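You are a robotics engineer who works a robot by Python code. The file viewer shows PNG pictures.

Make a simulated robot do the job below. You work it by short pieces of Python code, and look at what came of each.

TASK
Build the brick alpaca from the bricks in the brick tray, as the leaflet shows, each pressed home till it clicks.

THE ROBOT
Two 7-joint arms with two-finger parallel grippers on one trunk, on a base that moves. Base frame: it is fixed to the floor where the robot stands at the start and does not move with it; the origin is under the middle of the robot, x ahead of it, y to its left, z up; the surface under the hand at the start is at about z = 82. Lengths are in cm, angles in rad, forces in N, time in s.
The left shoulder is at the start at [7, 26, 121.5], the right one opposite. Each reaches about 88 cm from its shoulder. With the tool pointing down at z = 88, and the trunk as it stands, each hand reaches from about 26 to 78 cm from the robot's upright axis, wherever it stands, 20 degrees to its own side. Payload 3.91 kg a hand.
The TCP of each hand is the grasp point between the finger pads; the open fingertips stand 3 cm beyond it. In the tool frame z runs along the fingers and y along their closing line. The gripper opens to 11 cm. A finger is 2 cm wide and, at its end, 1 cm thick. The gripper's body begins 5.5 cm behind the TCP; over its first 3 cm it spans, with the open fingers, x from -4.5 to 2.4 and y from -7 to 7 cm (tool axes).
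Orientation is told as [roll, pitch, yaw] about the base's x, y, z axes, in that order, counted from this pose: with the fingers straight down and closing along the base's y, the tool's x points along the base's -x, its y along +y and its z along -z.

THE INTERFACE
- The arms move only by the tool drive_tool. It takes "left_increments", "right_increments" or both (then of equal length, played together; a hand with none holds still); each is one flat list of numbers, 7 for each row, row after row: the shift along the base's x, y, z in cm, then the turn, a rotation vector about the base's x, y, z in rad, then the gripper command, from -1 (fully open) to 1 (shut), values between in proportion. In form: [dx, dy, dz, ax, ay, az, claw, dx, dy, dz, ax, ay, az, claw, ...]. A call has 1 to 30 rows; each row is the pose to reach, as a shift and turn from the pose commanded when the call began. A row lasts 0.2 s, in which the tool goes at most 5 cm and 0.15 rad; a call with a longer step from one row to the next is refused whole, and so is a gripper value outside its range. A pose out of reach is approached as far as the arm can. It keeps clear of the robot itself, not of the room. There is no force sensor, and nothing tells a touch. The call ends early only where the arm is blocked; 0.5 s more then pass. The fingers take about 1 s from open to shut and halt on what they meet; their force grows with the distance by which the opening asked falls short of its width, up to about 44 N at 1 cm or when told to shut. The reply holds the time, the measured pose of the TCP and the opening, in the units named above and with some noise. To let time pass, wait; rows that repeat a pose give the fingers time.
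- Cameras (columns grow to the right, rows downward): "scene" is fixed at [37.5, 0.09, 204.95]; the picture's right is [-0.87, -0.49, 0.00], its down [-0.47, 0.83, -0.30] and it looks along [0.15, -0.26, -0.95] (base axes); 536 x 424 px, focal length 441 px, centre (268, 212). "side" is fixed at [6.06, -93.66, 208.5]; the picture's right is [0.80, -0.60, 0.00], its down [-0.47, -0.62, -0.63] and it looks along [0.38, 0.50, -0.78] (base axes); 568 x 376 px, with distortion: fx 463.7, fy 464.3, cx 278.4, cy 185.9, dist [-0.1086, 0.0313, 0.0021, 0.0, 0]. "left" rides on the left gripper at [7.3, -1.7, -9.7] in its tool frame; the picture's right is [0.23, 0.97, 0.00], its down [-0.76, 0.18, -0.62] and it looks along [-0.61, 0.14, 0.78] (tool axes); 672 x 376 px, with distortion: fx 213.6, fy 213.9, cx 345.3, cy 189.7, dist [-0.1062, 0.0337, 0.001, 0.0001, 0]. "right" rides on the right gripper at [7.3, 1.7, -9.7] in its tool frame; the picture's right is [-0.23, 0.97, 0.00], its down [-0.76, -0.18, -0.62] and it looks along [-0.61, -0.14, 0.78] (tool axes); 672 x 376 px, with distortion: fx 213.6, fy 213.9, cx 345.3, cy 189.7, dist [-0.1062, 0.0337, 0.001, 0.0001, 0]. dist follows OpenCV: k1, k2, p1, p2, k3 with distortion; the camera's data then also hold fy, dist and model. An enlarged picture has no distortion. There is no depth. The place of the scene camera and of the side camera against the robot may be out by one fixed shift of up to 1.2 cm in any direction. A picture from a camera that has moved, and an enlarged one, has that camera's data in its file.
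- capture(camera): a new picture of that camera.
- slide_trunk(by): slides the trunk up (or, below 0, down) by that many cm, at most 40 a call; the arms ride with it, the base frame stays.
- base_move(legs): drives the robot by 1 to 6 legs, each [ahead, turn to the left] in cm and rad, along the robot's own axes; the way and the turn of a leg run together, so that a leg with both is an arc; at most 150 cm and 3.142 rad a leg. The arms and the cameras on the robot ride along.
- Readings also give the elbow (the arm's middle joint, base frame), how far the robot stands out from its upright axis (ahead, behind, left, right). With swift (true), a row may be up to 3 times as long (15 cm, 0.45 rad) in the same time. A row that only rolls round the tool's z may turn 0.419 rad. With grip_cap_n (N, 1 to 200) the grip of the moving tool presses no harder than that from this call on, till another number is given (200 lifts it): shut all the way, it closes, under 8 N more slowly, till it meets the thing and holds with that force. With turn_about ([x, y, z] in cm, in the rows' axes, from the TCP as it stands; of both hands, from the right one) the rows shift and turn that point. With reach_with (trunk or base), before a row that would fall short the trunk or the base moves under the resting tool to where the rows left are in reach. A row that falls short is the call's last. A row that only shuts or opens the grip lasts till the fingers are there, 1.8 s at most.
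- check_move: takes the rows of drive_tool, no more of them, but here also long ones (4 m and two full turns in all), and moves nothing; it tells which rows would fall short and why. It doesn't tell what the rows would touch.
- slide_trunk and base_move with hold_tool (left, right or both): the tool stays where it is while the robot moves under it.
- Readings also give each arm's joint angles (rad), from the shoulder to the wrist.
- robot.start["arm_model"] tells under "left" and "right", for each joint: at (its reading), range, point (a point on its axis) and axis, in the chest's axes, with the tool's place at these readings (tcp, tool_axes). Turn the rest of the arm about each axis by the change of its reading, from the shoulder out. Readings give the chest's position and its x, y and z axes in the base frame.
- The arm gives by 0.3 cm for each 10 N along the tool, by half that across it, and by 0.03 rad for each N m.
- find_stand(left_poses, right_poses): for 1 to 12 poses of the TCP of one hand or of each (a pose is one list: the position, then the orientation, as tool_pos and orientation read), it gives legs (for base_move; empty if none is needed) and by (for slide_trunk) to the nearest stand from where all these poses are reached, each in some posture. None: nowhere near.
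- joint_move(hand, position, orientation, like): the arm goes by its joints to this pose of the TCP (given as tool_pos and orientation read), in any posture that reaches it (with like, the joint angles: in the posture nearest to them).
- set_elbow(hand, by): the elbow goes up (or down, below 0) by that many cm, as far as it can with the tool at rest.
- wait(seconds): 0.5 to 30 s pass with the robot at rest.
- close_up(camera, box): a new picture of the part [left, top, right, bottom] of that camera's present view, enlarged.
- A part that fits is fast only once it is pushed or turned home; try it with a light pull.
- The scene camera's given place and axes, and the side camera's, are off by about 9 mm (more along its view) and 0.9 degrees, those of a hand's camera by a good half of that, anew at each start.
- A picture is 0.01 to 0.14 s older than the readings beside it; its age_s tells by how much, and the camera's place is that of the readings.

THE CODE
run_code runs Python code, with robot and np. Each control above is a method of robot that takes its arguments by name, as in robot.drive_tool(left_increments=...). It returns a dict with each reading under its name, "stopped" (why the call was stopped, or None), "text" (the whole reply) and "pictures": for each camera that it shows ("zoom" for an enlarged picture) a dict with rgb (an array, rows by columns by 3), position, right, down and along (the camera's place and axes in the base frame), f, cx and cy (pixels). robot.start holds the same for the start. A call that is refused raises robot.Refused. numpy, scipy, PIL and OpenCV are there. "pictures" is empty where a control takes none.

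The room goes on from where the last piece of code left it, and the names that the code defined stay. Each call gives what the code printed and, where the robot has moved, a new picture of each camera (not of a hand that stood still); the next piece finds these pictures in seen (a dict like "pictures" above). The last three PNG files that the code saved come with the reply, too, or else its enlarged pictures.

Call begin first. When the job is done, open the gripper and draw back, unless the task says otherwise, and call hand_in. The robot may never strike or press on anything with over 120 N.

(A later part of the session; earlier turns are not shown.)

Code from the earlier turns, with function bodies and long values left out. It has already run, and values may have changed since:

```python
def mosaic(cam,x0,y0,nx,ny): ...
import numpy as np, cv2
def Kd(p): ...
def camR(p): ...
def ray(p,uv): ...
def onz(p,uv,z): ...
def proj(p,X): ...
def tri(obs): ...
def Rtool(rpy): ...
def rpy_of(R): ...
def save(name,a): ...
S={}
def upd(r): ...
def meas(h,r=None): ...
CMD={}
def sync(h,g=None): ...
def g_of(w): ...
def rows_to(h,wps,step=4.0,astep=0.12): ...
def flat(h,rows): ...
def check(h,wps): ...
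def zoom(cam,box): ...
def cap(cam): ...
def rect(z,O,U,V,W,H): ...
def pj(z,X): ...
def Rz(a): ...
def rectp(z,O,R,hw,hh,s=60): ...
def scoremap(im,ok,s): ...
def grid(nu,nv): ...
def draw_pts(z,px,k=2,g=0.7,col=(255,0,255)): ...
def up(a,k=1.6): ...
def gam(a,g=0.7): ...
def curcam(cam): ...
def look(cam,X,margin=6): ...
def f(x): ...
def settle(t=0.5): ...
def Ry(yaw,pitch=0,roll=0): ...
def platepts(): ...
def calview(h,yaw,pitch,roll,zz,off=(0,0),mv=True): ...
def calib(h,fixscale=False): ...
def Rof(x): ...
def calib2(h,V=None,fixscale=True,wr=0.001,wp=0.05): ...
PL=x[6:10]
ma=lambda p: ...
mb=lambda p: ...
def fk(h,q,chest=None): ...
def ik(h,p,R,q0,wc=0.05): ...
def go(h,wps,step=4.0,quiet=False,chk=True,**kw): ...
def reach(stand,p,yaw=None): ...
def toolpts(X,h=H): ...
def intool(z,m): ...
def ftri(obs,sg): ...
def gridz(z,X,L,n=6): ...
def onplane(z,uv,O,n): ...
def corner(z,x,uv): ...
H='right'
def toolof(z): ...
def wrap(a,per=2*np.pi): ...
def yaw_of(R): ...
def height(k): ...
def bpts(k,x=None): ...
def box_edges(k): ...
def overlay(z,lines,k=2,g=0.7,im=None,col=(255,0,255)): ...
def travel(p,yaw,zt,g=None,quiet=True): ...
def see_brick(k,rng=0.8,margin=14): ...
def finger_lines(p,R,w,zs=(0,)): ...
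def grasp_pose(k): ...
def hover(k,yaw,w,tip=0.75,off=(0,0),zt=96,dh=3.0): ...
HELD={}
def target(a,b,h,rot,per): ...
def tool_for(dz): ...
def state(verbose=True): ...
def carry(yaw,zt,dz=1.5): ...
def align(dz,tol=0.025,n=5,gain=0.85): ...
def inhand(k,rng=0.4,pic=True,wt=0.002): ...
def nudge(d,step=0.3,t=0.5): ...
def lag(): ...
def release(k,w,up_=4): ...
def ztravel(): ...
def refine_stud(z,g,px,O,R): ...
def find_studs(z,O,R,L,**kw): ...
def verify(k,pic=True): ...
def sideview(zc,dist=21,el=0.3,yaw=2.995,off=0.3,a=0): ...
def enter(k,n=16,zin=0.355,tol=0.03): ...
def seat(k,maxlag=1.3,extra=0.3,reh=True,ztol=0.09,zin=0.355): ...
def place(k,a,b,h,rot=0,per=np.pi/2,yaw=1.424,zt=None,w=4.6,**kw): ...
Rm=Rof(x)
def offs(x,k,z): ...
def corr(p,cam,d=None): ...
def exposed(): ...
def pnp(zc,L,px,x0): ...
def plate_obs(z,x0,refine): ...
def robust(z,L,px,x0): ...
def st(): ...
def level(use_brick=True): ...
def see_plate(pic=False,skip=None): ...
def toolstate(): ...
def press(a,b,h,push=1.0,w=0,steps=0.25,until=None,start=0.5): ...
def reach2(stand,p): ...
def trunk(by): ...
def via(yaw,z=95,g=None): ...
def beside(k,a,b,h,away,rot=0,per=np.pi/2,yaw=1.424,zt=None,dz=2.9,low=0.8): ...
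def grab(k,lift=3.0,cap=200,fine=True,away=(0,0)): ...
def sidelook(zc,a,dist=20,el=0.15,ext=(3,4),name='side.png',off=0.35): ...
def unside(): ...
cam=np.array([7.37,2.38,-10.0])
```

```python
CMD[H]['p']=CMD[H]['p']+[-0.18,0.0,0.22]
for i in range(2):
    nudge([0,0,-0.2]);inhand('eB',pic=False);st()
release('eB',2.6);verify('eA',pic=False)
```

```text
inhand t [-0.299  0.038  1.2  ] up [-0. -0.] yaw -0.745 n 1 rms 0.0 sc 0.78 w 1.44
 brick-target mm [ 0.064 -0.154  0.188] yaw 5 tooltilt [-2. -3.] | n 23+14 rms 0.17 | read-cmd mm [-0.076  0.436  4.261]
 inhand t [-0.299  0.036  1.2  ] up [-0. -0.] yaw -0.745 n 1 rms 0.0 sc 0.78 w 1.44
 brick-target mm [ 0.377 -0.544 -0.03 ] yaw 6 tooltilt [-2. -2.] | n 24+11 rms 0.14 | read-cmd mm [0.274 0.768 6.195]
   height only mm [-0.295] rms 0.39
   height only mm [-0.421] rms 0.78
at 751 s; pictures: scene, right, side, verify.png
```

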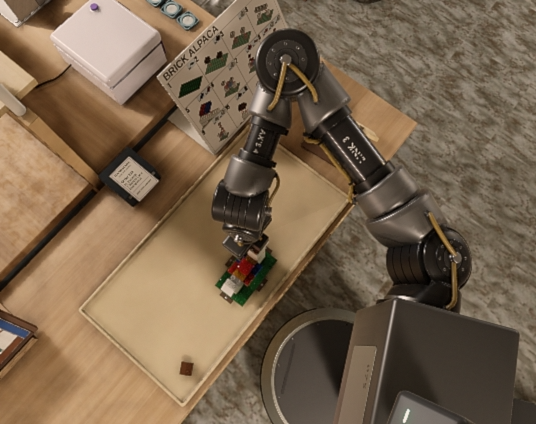

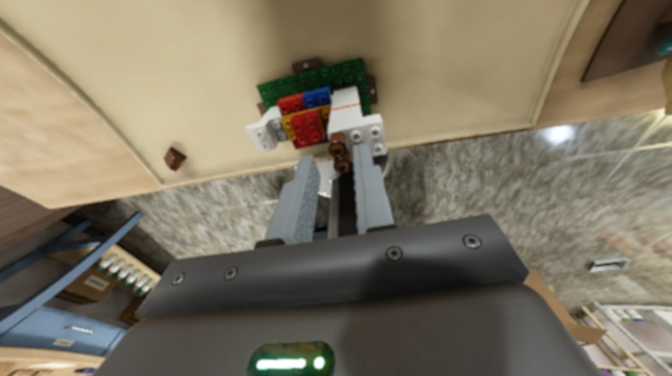

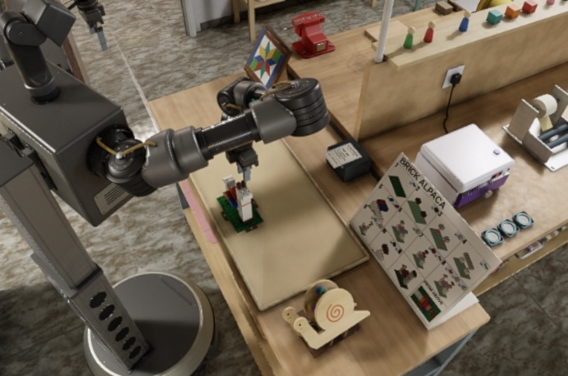

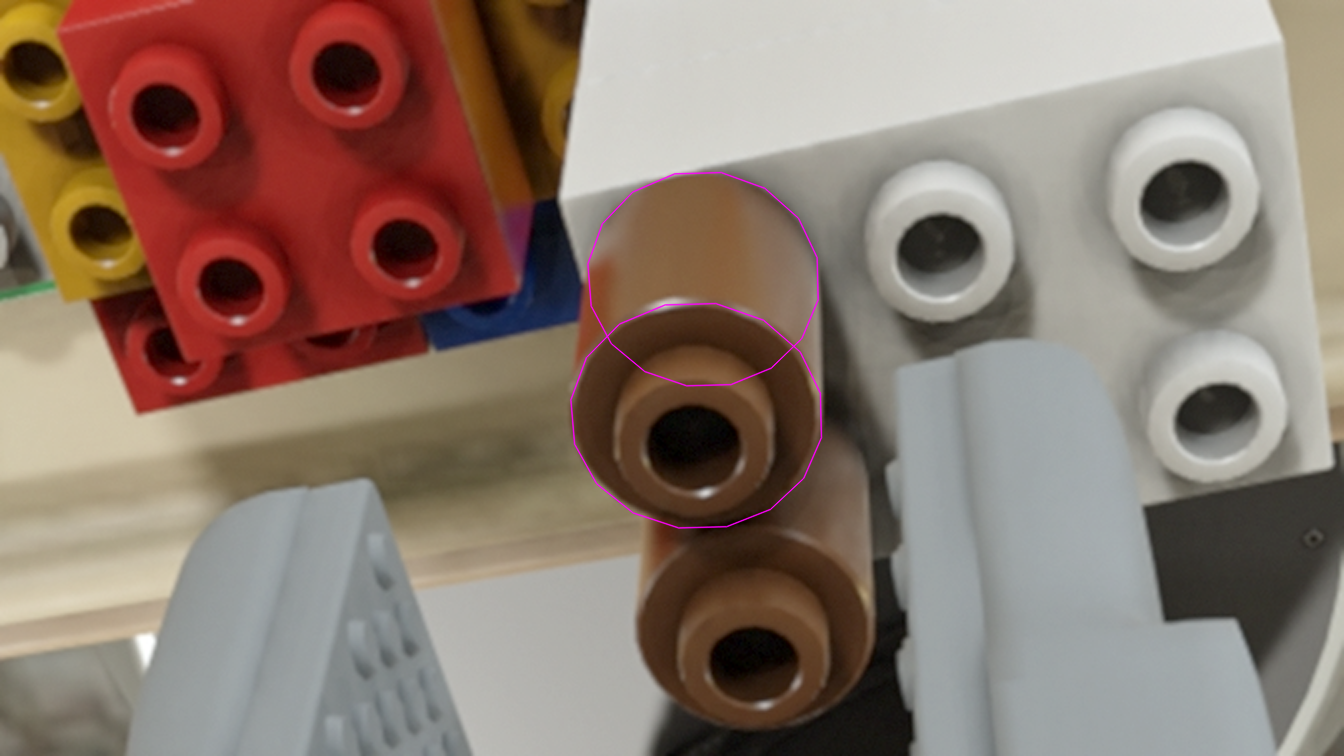

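```python
travel(np.array([60,2,109]),3.3,109)
z=hover('bS',3.533,4.4,tip=0.5,off=(0.5,0),zt=102,dh=4)
print(S['r']['right_elbow'])
```

```text
bS seen [50.318 16.057 85.034  0.387] d [-0.356  0.189  0.084 -0.004] n 2 rms 0.07 score 0.92
joints [1.478, -0.223, -2.142, 1.319, -1.019, 0.04, -0.127]
[52.57, -3.99, 129.13]
at 757 s; pictures: scene, right, side, hover.png
```

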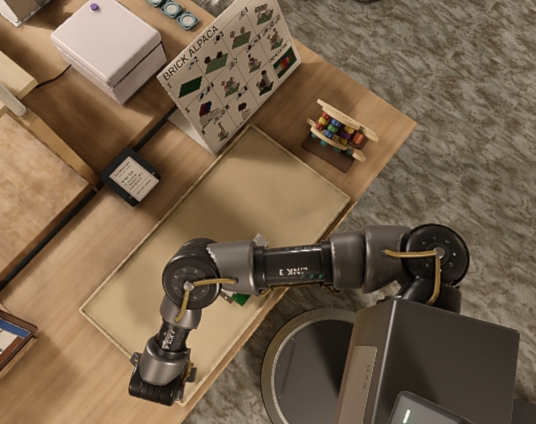

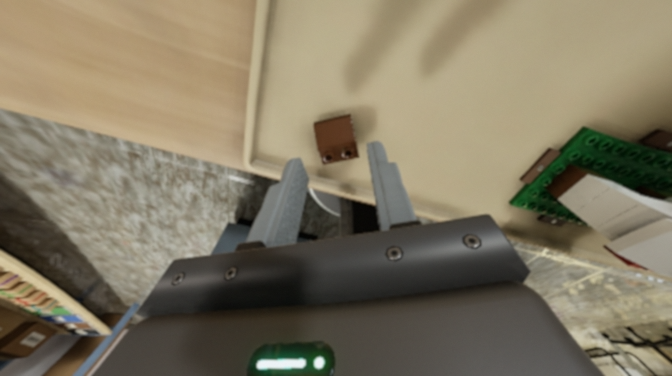

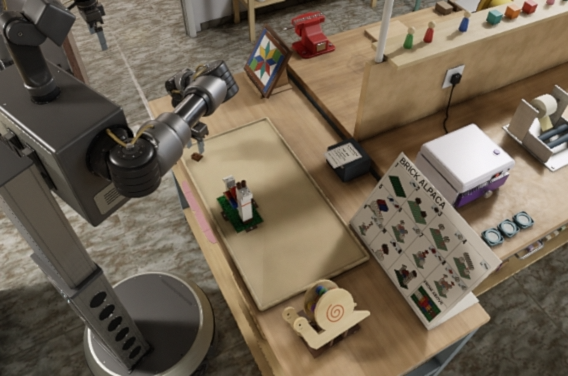

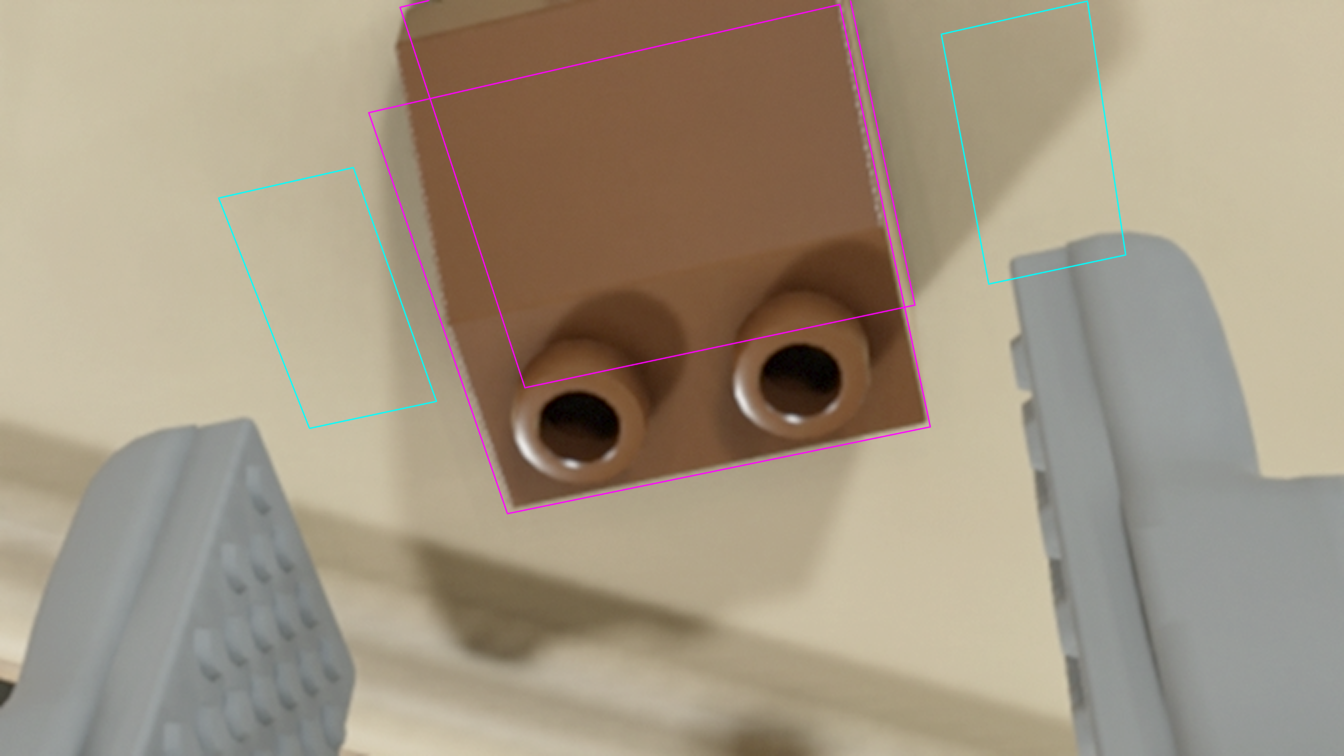

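```python
grab('bS',lift=5)
travel(np.array([60,2,109]),2.6,109)
target(-5.8,0.05,17.92,np.pi,2*np.pi)
carry(1.424,112,dz=7)
for i in range(3): inhand('bS')
verify('w23');see_plate(True);st()
```

```text
bS seen [50.384 15.956 84.974  0.389] d [ 0.067 -0.1   -0.06   0.001] n 2 rms 0.01 score 0.88
 grasp err [ 0.134 -0.258 -0.03 ] -0.002
bS seen [50.472 15.87  85.042  0.39 ] d [ 0.088 -0.086  0.068  0.001] n 2 rms 0.04 score 0.89
 before grip t [-0.521 -0.031  1.201]
 inhand t [-0.49   0.024  1.205] up [ 0. -0.] yaw 0.013 n 2 rms 0.03 sc 0.84 w 3.03
 inhand t [-0.487  0.026  1.204] up [-0.  0.] yaw 0.012 n 2 rms 0.01 sc 0.94 w 3.02
 inhand t [-0.487  0.026  1.205] up [ 0. -0.] yaw 0.013 n 2 rms 0.01 sc 0.94 w 3.02
 inhand t [-0.485  0.026  1.203] up [-0.  0.] yaw 0.012 n 2 rms 0.02 sc 0.94 w 3.02
VERIFY w23 free mm [ 0.497 -0.539 -0.386] yaw 2 n 4 rms 0.03
   height only mm [1.282] rms 1.06
 brick-target mm [ 2.641  0.111 70.162] yaw 7 tooltilt [-4.  1.] | n 17+4 rms 0.14 | read-cmd mm [ 0.929  1.546 -0.445]
at 771 s; pictures: scene, right, side, inhand.png, verify.png, plate.png
```

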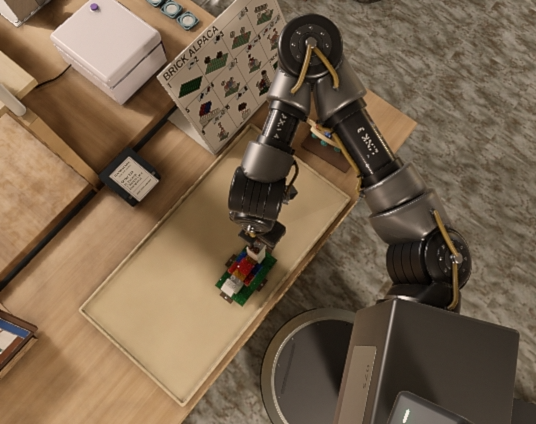

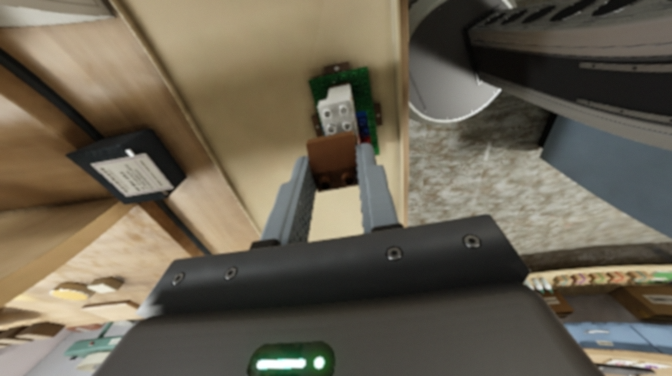

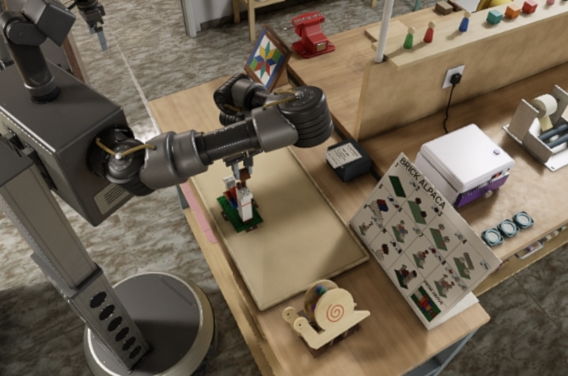

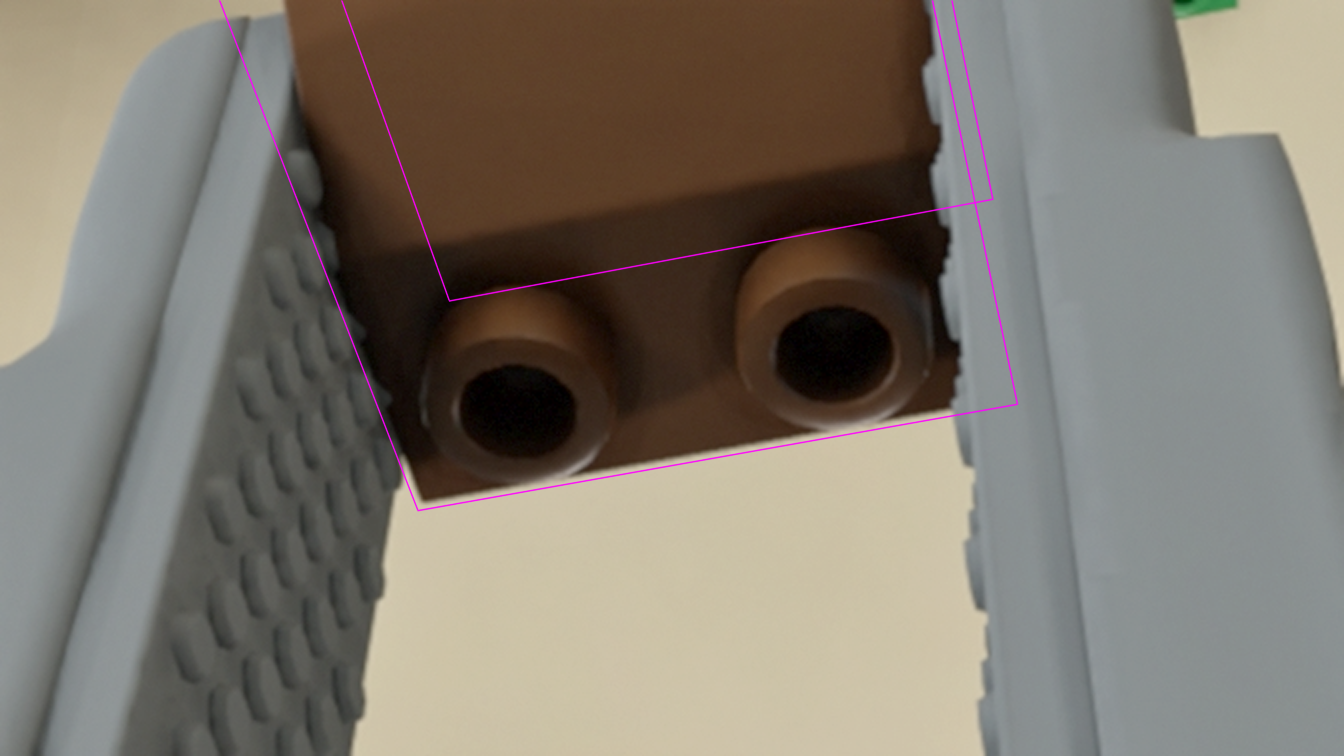

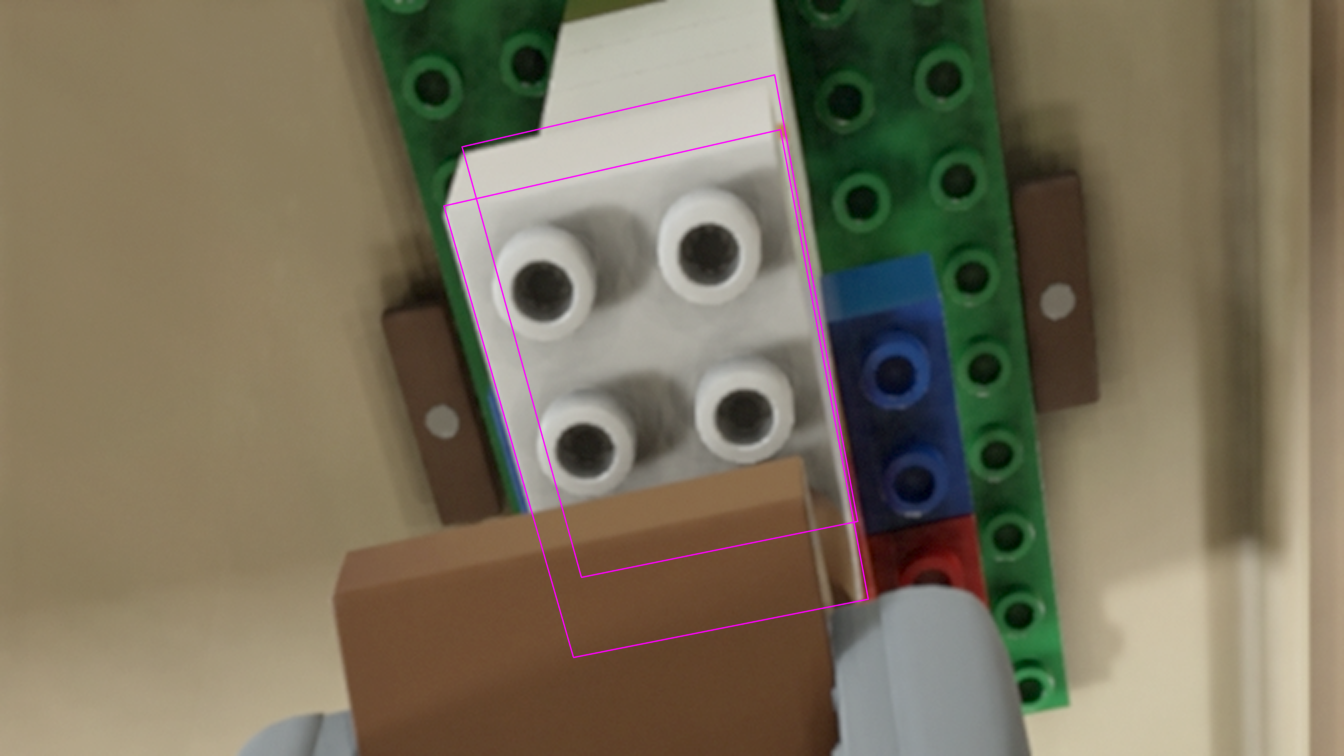

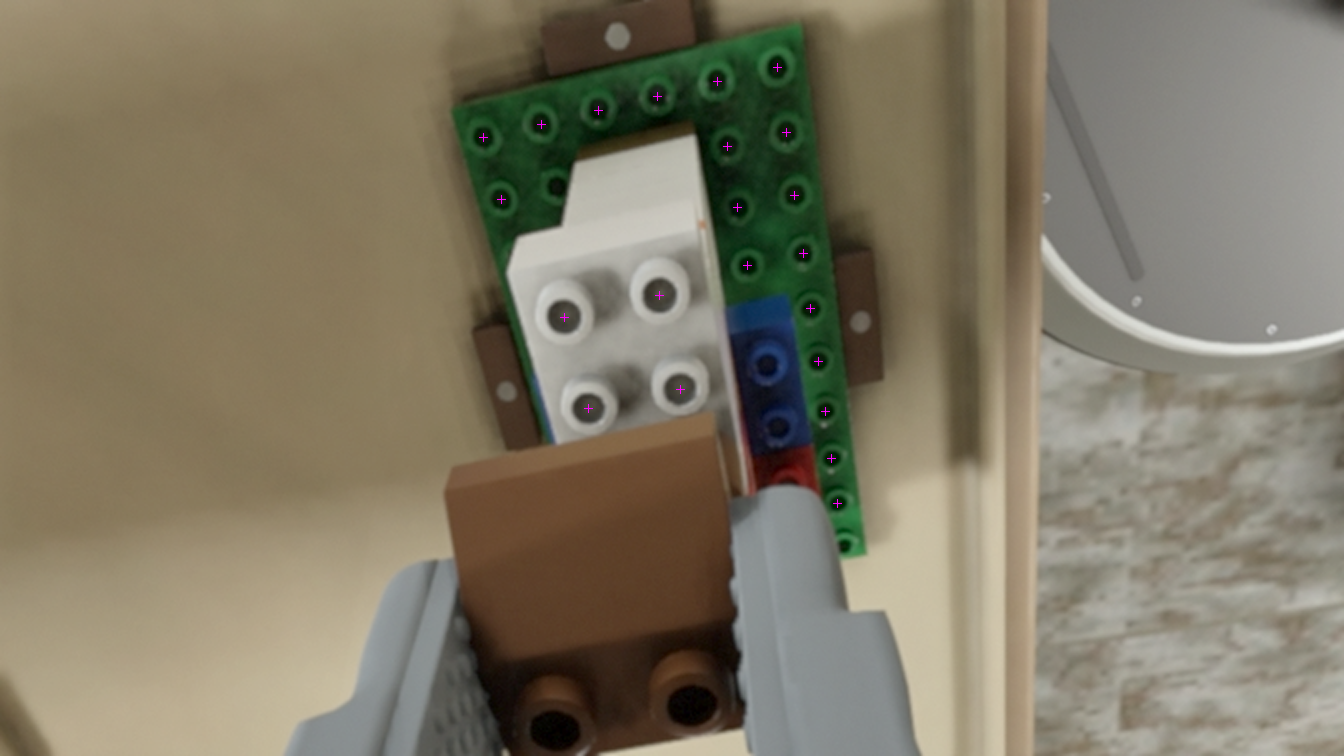

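```python
e=state()[0];nudge([-e[0],-e[1],-(e[2]-3.0)],step=1.2)
e=align(2.6,tol=0.06,n=2,gain=0.7)
nudge([0,0,-(e[2]-0.8)],step=0.5)
target(-5.6,0.05,17.92,np.pi,2*np.pi)
inhand('bS',pic=False);st();see_plate(True);print('free lag',lag())
```

```text
brick-target mm [ 2.638  0.111 70.151] yaw 7 tooltilt [-4.  1.] | n 17+4 rms 0.14 | read-cmd mm [ 0.929  1.546 -0.445]
 brick-target mm [-0.425  1.185 31.04 ] yaw 7 tooltilt [-5.  2.] | n 18+2 rms 0.14 | read-cmd mm [0.895 3.57  0.357]
 brick-target mm [ 0.446 -0.238 26.152] yaw -3 tooltilt [-1. -1.] | n 20+2 rms 0.12 | read-cmd mm [2.029 1.305 0.532]
 inhand t [-0.484  0.027  1.201] up [-0.  0.] yaw 0.013 n 2 rms 0.02 sc 0.94 w 3.02
 brick-target mm [-2.11   0.263  8.109] yaw -3 tooltilt [-5.  1.] | n 18+3 rms 0.17 | read-cmd mm [ 1.341  1.387 -0.381]
free lag -0.18385925965652916
at 775 s; pictures: scene, right, side, plate.png
```

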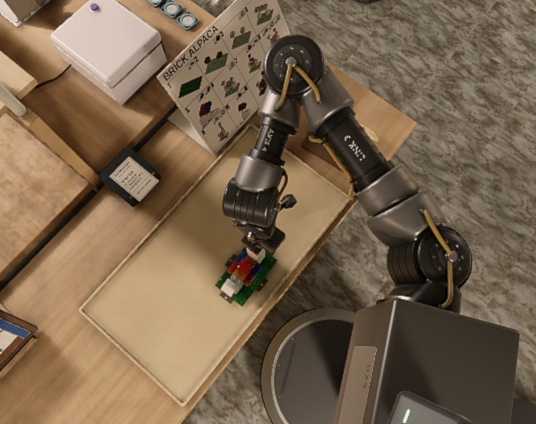

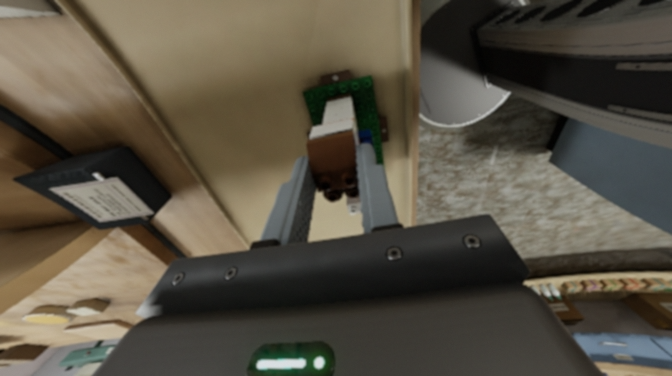

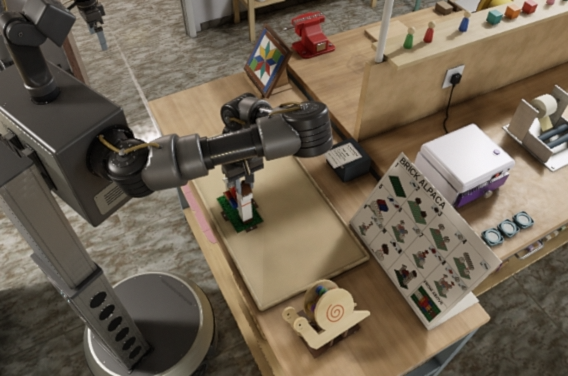

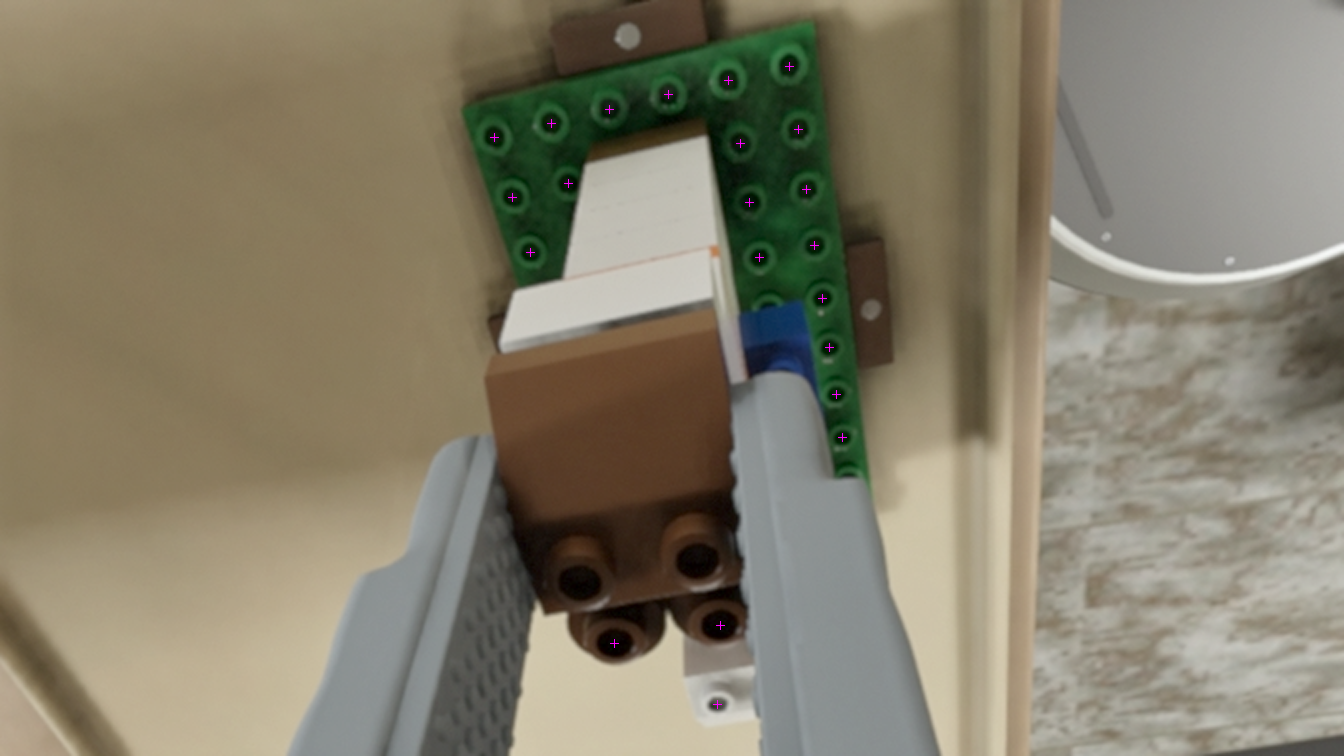

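```python
align(0.65,tol=0.06,n=2,gain=0.6)
seat('bS',zin=0.34,maxlag=0.8,extra=0.3);release('bS',4.4)
```

```text
brick-target mm [-2.123  0.259  8.092] yaw -3 tooltilt [-5.  1.] | n 18+3 rms 0.18 | read-cmd mm [ 1.341  1.387 -0.381]
 brick-target mm [-1.436 -0.723  5.982] yaw -3 tooltilt [-5.  1.] | n 19+3 rms 0.16 | read-cmd mm [1.887 1.713 0.357]
 brick-target mm [-0.564 -0.18   6.953] yaw -3 tooltilt [-5.  1.] | n 18+3 rms 0.15 | read-cmd mm [1.216 2.096 0.269]
 brick-target mm [-0.553 -0.223  6.882] yaw -2 tooltilt [-5.  0.] | n 18+2 rms 0.15 | read-cmd mm [1.216 2.096 0.269]
 brick-target mm [0.376 0.295 4.72 ] yaw -3 tooltilt [-5.  1.] | n 18+3 rms 0.15 | read-cmd mm [ 1.303  2.761 -0.846]
 brick-target mm [0.356 0.202 4.769] yaw -3 tooltilt [-5.  1.] | n 18+3 rms 0.16 | read-cmd mm [ 1.185  2.919 -0.443]
 brick-target mm [-0.328 -0.505  3.605] yaw -3 tooltilt [-5.  0.] | n 18+3 rms 0.15 | read-cmd mm [ 1.006  0.873 -0.335]
 brick-target mm [-0.085  0.557  3.597] yaw -3 tooltilt [-5.  1.] | n 18+3 rms 0.16 | read-cmd mm [0.908 1.805 0.039]
 brick-target mm [-0.012  0.419  3.535] yaw -3 tooltilt [-5.  1.] | n 17+3 rms 0.15 | read-cmd mm [0.563 1.705 0.134]
 brick-target mm [ 0.488 -0.384  3.43 ] yaw -2 tooltilt [-5.  1.] | n 19+2 rms 0.14 | read-cmd mm [ 0.609  0.92  -0.255]
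 brick-target mm [ 0.073 -0.147  3.178] yaw -2 tooltilt [-5.  0.] | n 18+3 rms 0.17 | read-cmd mm [ 0.484  0.823 -0.159]
 inhand t [-0.485  0.027  1.205] up [-0. -0.] yaw 0.009 n 2 rms 0.04 sc 0.93 w 3.02
 brick-target mm [ 0.181 -0.028  2.486] yaw 2 tooltilt [-3.  2.] | n 18+3 rms 0.16 | read-cmd mm [0.555 0.827 1.581]
 inhand t [-0.484  0.027  1.203] up [-0.  0.] yaw 0.01 n 2 rms 0.02 sc 0.94 w 3.02
 brick-target mm [ 0.132 -0.087  1.329] yaw 1 tooltilt [-3.  2.] | n 19+3 rms 0.15 | read-cmd mm [0.274 0.903 2.987]
 inhand t [-0.482  0.027  1.201] up [-0.  0.] yaw 0.01 n 2 rms 0.02 sc 0.94 w 3.02
 brick-target mm [ 0.141 -0.035 -0.561] yaw 1 tooltilt [-2.  3.] | n 18+3 rms 0.14 | read-cmd mm [ 0.475 -0.04   2.926]
 brick-target mm [ 0.153 -0.005 -0.62 ] yaw 1 tooltilt [-2.  4.] | n 19+3 rms 0.15 | read-cmd mm [ 0.343 -0.019  5.777]
VERIFY bS free mm [-0.159  0.16   0.075] yaw 1 n 2 rms 0.0
   height only mm [-0.274] rms 0.36
at 792 s; pictures: scene, right, side, verify.png
```

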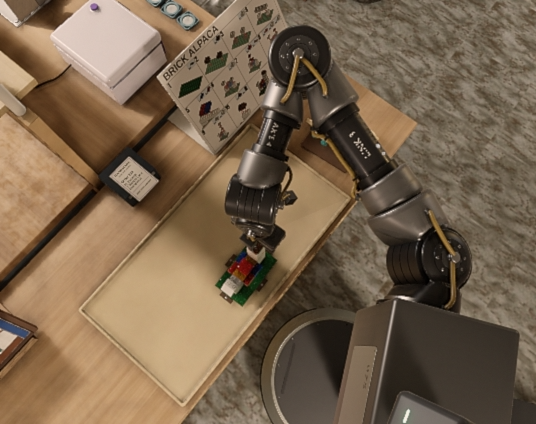

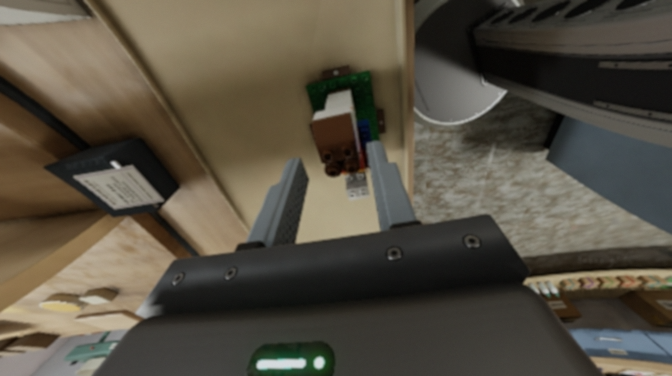

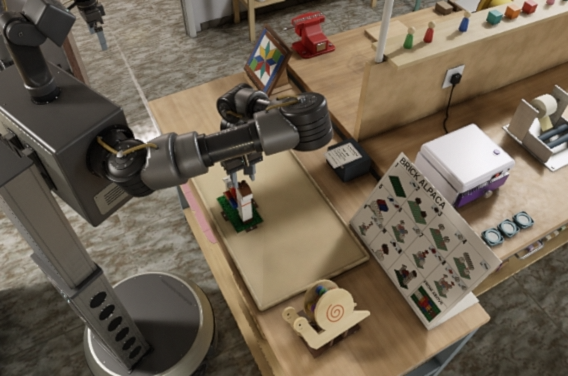

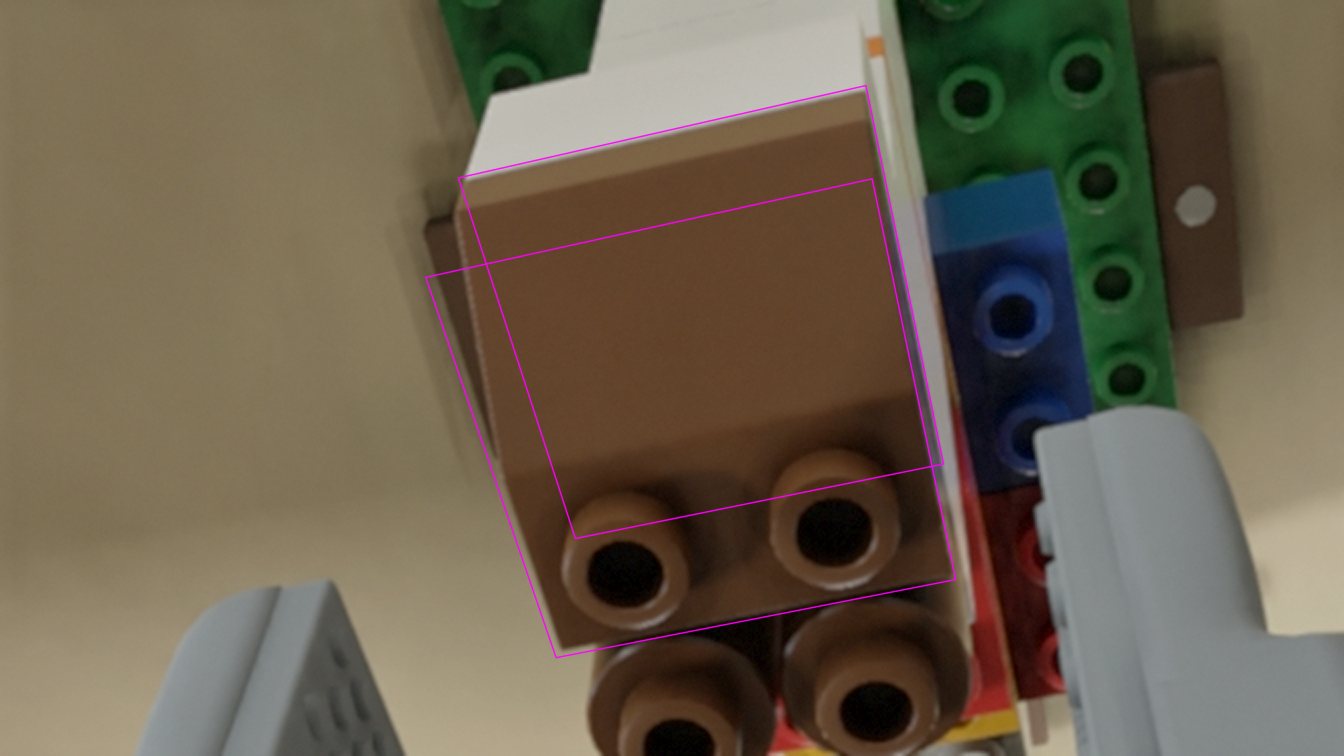

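```python
z=sidelook(11,-1.5,dist=26,el=0.3,off=0.58,ext=(9,10),name='a.png')
Rm=Rz(PL[3])
z=look(H,PL[:3]+np.array([[-5.5+sa*2.5,-1.6,14.5+sz*3.2] for sa in(-1,1) for sz in(-1,1)])@Rm.T,2);save('b.png',up(gam(z['rgb'][::-1,::-1],0.85),2))
z=look(H,PL[:3]+np.array([[sa*7,-1.6,4.5+sz*4.8] for sa in(-1,1) for sz in(-1,1)])@Rm.T,2);save('c.png',up(gam(z['rgb'][::-1,::-1],0.85),2))
```

```text
[ 63.137 -13.908  99.369]
Traceback (most recent call last):
  File "code95", line 2, in <module>
    z=sidelook(11,-1.5,dist=26,el=0.3,off=0.58,ext=(9,10),name='a.png')
  File "code77", line 6, in sidelook
    go(H,[dict(p=np.r_[p[:2]+[3,0],max(p[2]+2,104)],R=R),dict(p=p+[3,0,0]),dict(p=p)]);settle()
    ~~^^^^^^^^^^^^^^^^^^^^^^^^^^^^^^^^^^^^^^^^^^^^^^^^^^^^^^^^^^^^^^^^^^^^^^^^^^^^^^^^
RuntimeError: not moved: right hand would fall short: row 7, 8 (row 7: joint 3 at its end (1 is at the shoulder); short by 1.9 cm and 0.017 rad; another posture of the arm reaches the last pose; with reach_with the robot looks for a place from which the rows are in reach)
at 796 s; pictures: scene, right, side
```

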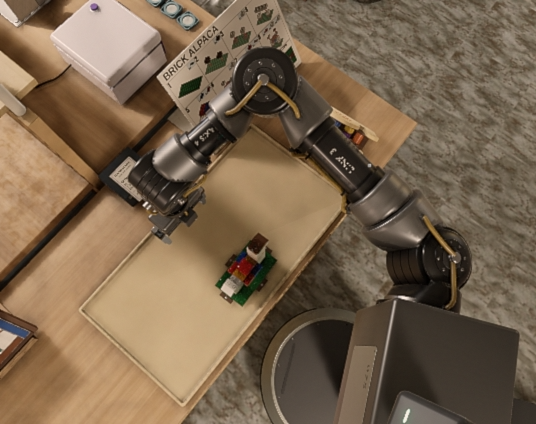

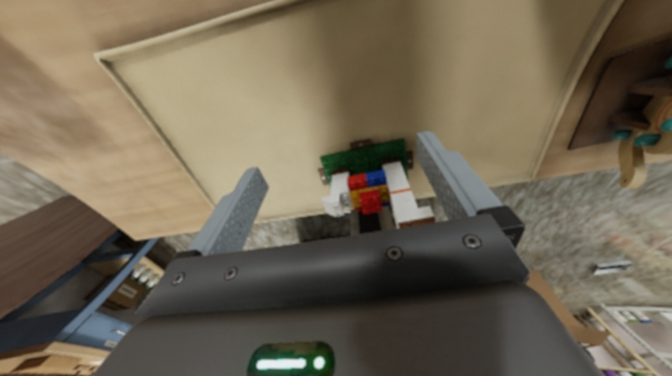

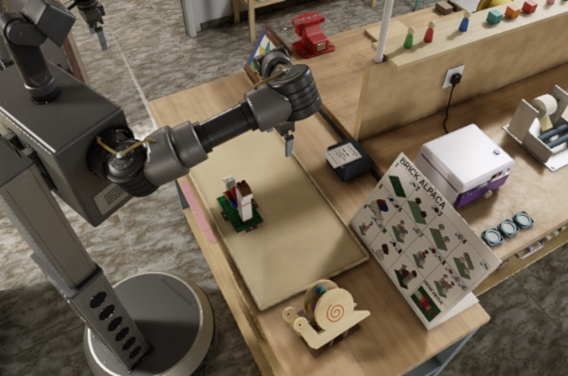

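```python
r=robot.wait(seconds=0.5)
print(r['text'][:1500])
z1=robot.close_up(camera='side',box=[205,165,275,235])
z2=robot.capture(camera='scene')
z3=robot.capture(camera='right')
from PIL import Image
Image.fromarray(z1['pictures']['zoom']['rgb']).save('f1.png')
Image.fromarray(z2['pictures']['scene']['rgb']).save('f2.png')
Image.fromarray(z3['pictures']['right']['rgb']).save('f3.png')
import inspect
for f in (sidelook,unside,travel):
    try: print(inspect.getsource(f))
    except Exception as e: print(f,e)
```

```text
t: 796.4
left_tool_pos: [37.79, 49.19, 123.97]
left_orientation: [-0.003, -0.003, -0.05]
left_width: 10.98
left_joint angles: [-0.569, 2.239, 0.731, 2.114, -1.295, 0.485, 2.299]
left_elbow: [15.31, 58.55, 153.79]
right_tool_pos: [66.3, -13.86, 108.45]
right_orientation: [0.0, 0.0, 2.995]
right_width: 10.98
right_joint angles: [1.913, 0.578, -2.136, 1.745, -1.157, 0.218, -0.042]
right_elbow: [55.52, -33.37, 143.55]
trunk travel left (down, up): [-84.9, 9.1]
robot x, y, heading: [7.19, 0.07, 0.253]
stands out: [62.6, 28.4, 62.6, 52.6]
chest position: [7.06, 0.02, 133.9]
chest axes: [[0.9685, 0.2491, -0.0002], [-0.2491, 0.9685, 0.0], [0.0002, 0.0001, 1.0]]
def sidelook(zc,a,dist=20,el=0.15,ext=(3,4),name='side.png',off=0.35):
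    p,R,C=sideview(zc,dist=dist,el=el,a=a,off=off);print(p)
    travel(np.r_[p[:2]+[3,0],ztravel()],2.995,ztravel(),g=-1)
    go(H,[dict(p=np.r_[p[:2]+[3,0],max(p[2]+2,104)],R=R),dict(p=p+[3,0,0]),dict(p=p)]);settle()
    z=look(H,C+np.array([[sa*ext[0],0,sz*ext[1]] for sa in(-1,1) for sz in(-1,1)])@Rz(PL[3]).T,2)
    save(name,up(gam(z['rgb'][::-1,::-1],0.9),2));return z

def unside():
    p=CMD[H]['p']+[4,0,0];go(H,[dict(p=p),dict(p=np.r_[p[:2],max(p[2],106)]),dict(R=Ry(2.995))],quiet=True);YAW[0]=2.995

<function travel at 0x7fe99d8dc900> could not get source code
at 796 s; pictures: scene, side, f1.png, f2.png, f3.png
```

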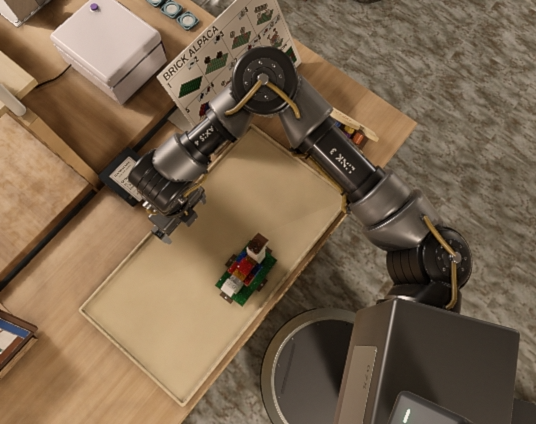

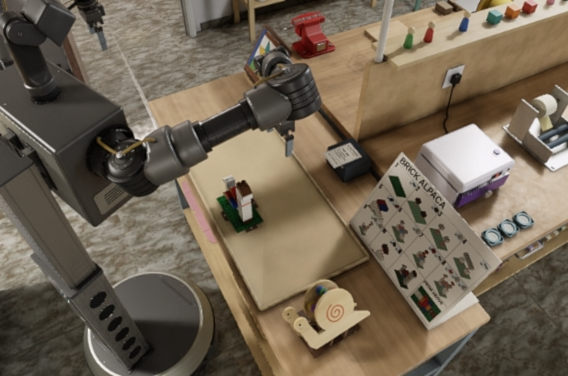

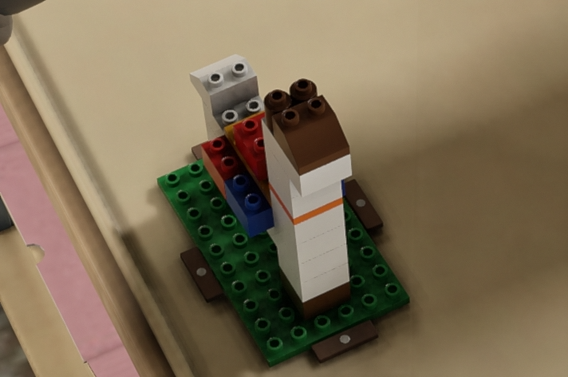

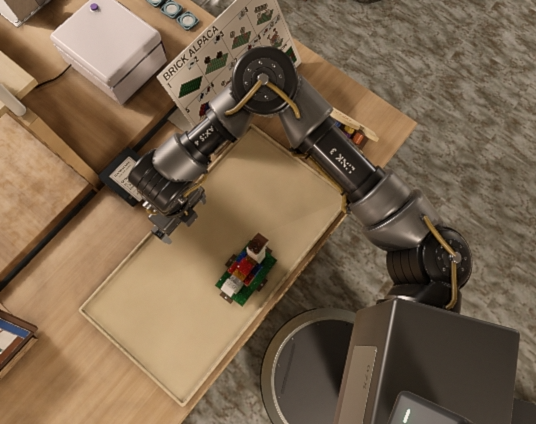

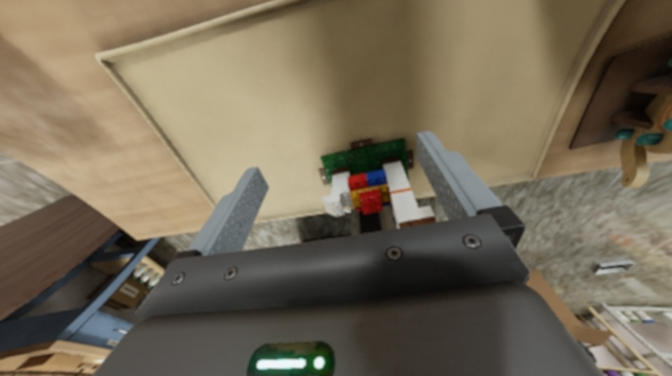

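```python
z1=robot.close_up(camera='side',box=[340,170,500,330])
Image.fromarray(z1['pictures']['zoom']['rgb']).resize((1136,752),Image.LANCZOS).save('f1.png')
z2=robot.close_up(camera='right',box=[310,130,450,235])
save('f2.png',up(gam(z2['pictures']['zoom']['rgb'][::-1,::-1],0.9),2))
for args in [dict(zc=11,dist=22,el=0.18,a=-2,off=0.68),dict(zc=12,dist=22,el=0.18,a=-2,off=0.68),dict(zc=10,dist=22,el=0.18,a=-2,off=0.68)]:
    p,R,C=sideview(**args);print(p,C)
```

```text
[ 59.847 -13.927  95.866] [ 50.066 -14.889  94.697]
[ 59.847 -13.927  96.866] [ 50.066 -14.889  95.697]
[ 59.847 -13.927  94.866] [ 50.066 -14.889  93.697]
at 796 s; pictures: f1.png, f2.png
```

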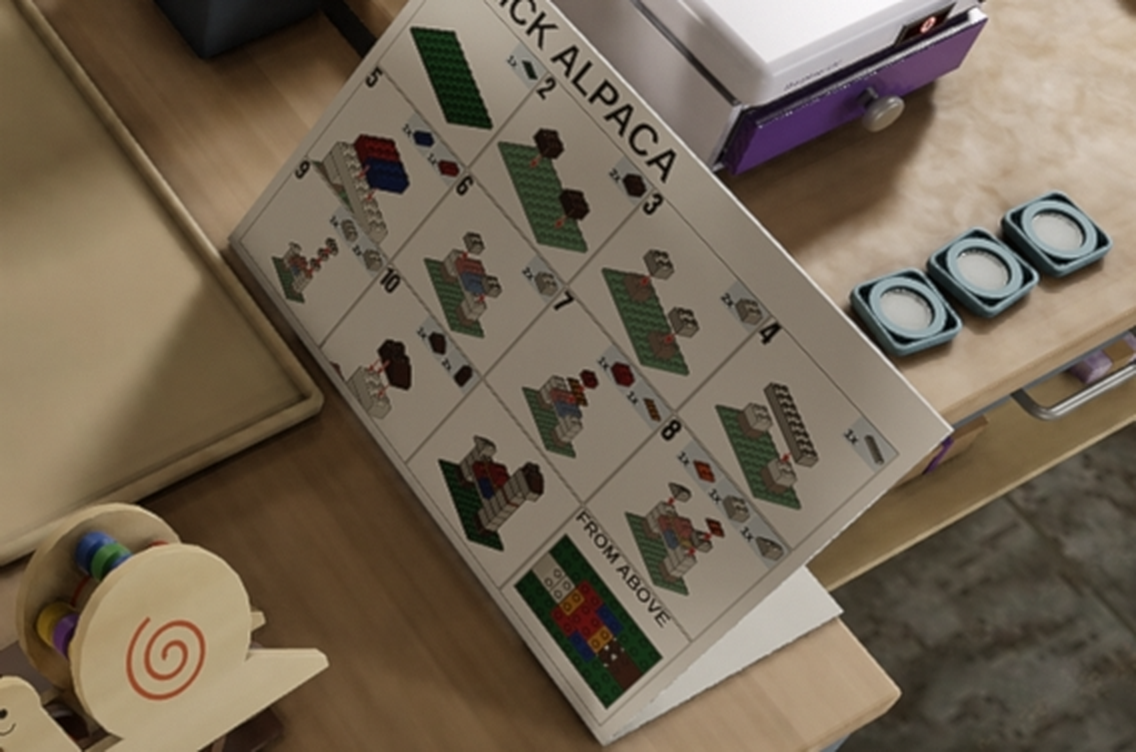

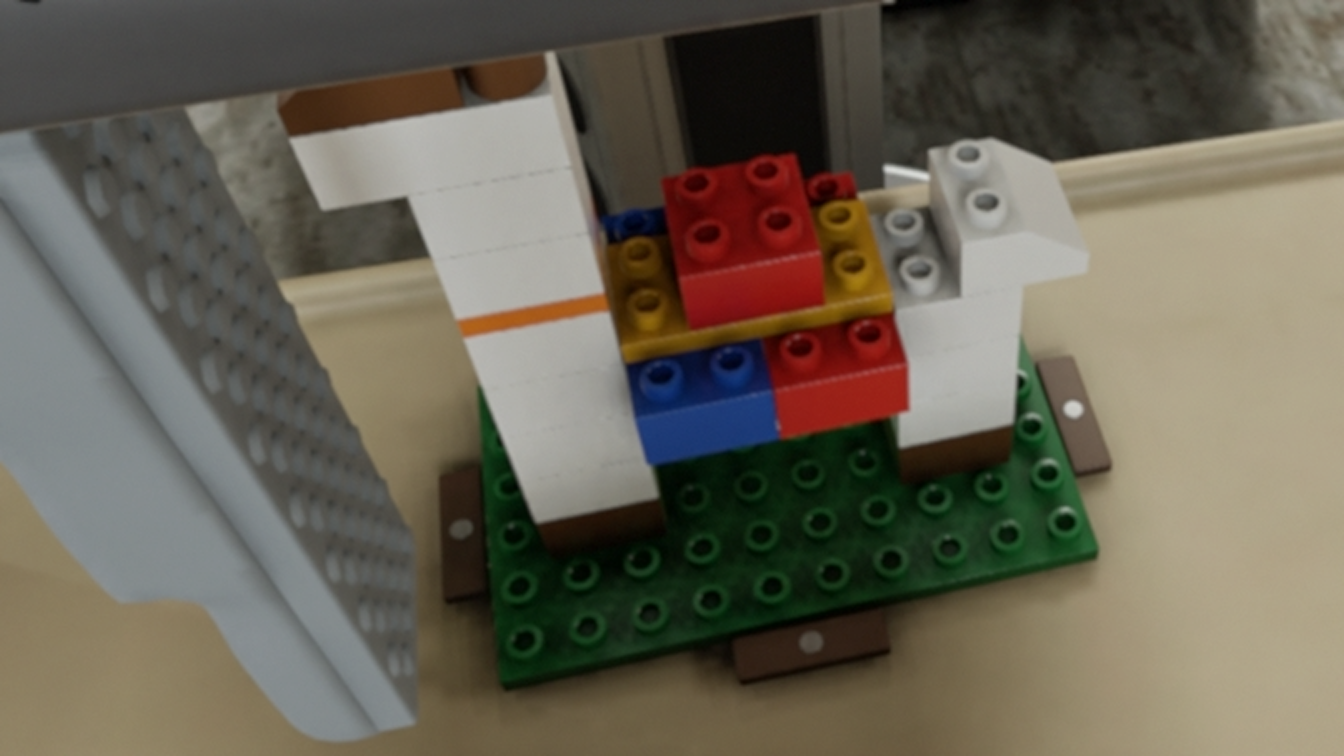

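```python
go(H,[dict(p=np.array([62.5,-16.0,108.6]),R=Ry(2.995),g=-1)]);settle()
pts=np.array([[x,y,z] for x in (48,53) for y in (-21.5,-14) for z in (96,102.5)])
z=look(H,pts,2)
save('f1.png',up(gam(z['rgb'][::-1,::-1],0.7),2))
z1=robot.close_up(camera='side',box=[220,170,270,215])
save('f2.png',up(gam(z1['pictures']['zoom']['rgb'],0.7),2))
```

```text
right t 797.3 pos [ 62.73 -16.04 108.62] err [ 0.23 -0.04  0.02] rerr(mrad) [ 2. -2.  0.] w 10.98
at 798 s; pictures: scene, right, side, f1.png, f2.png
```

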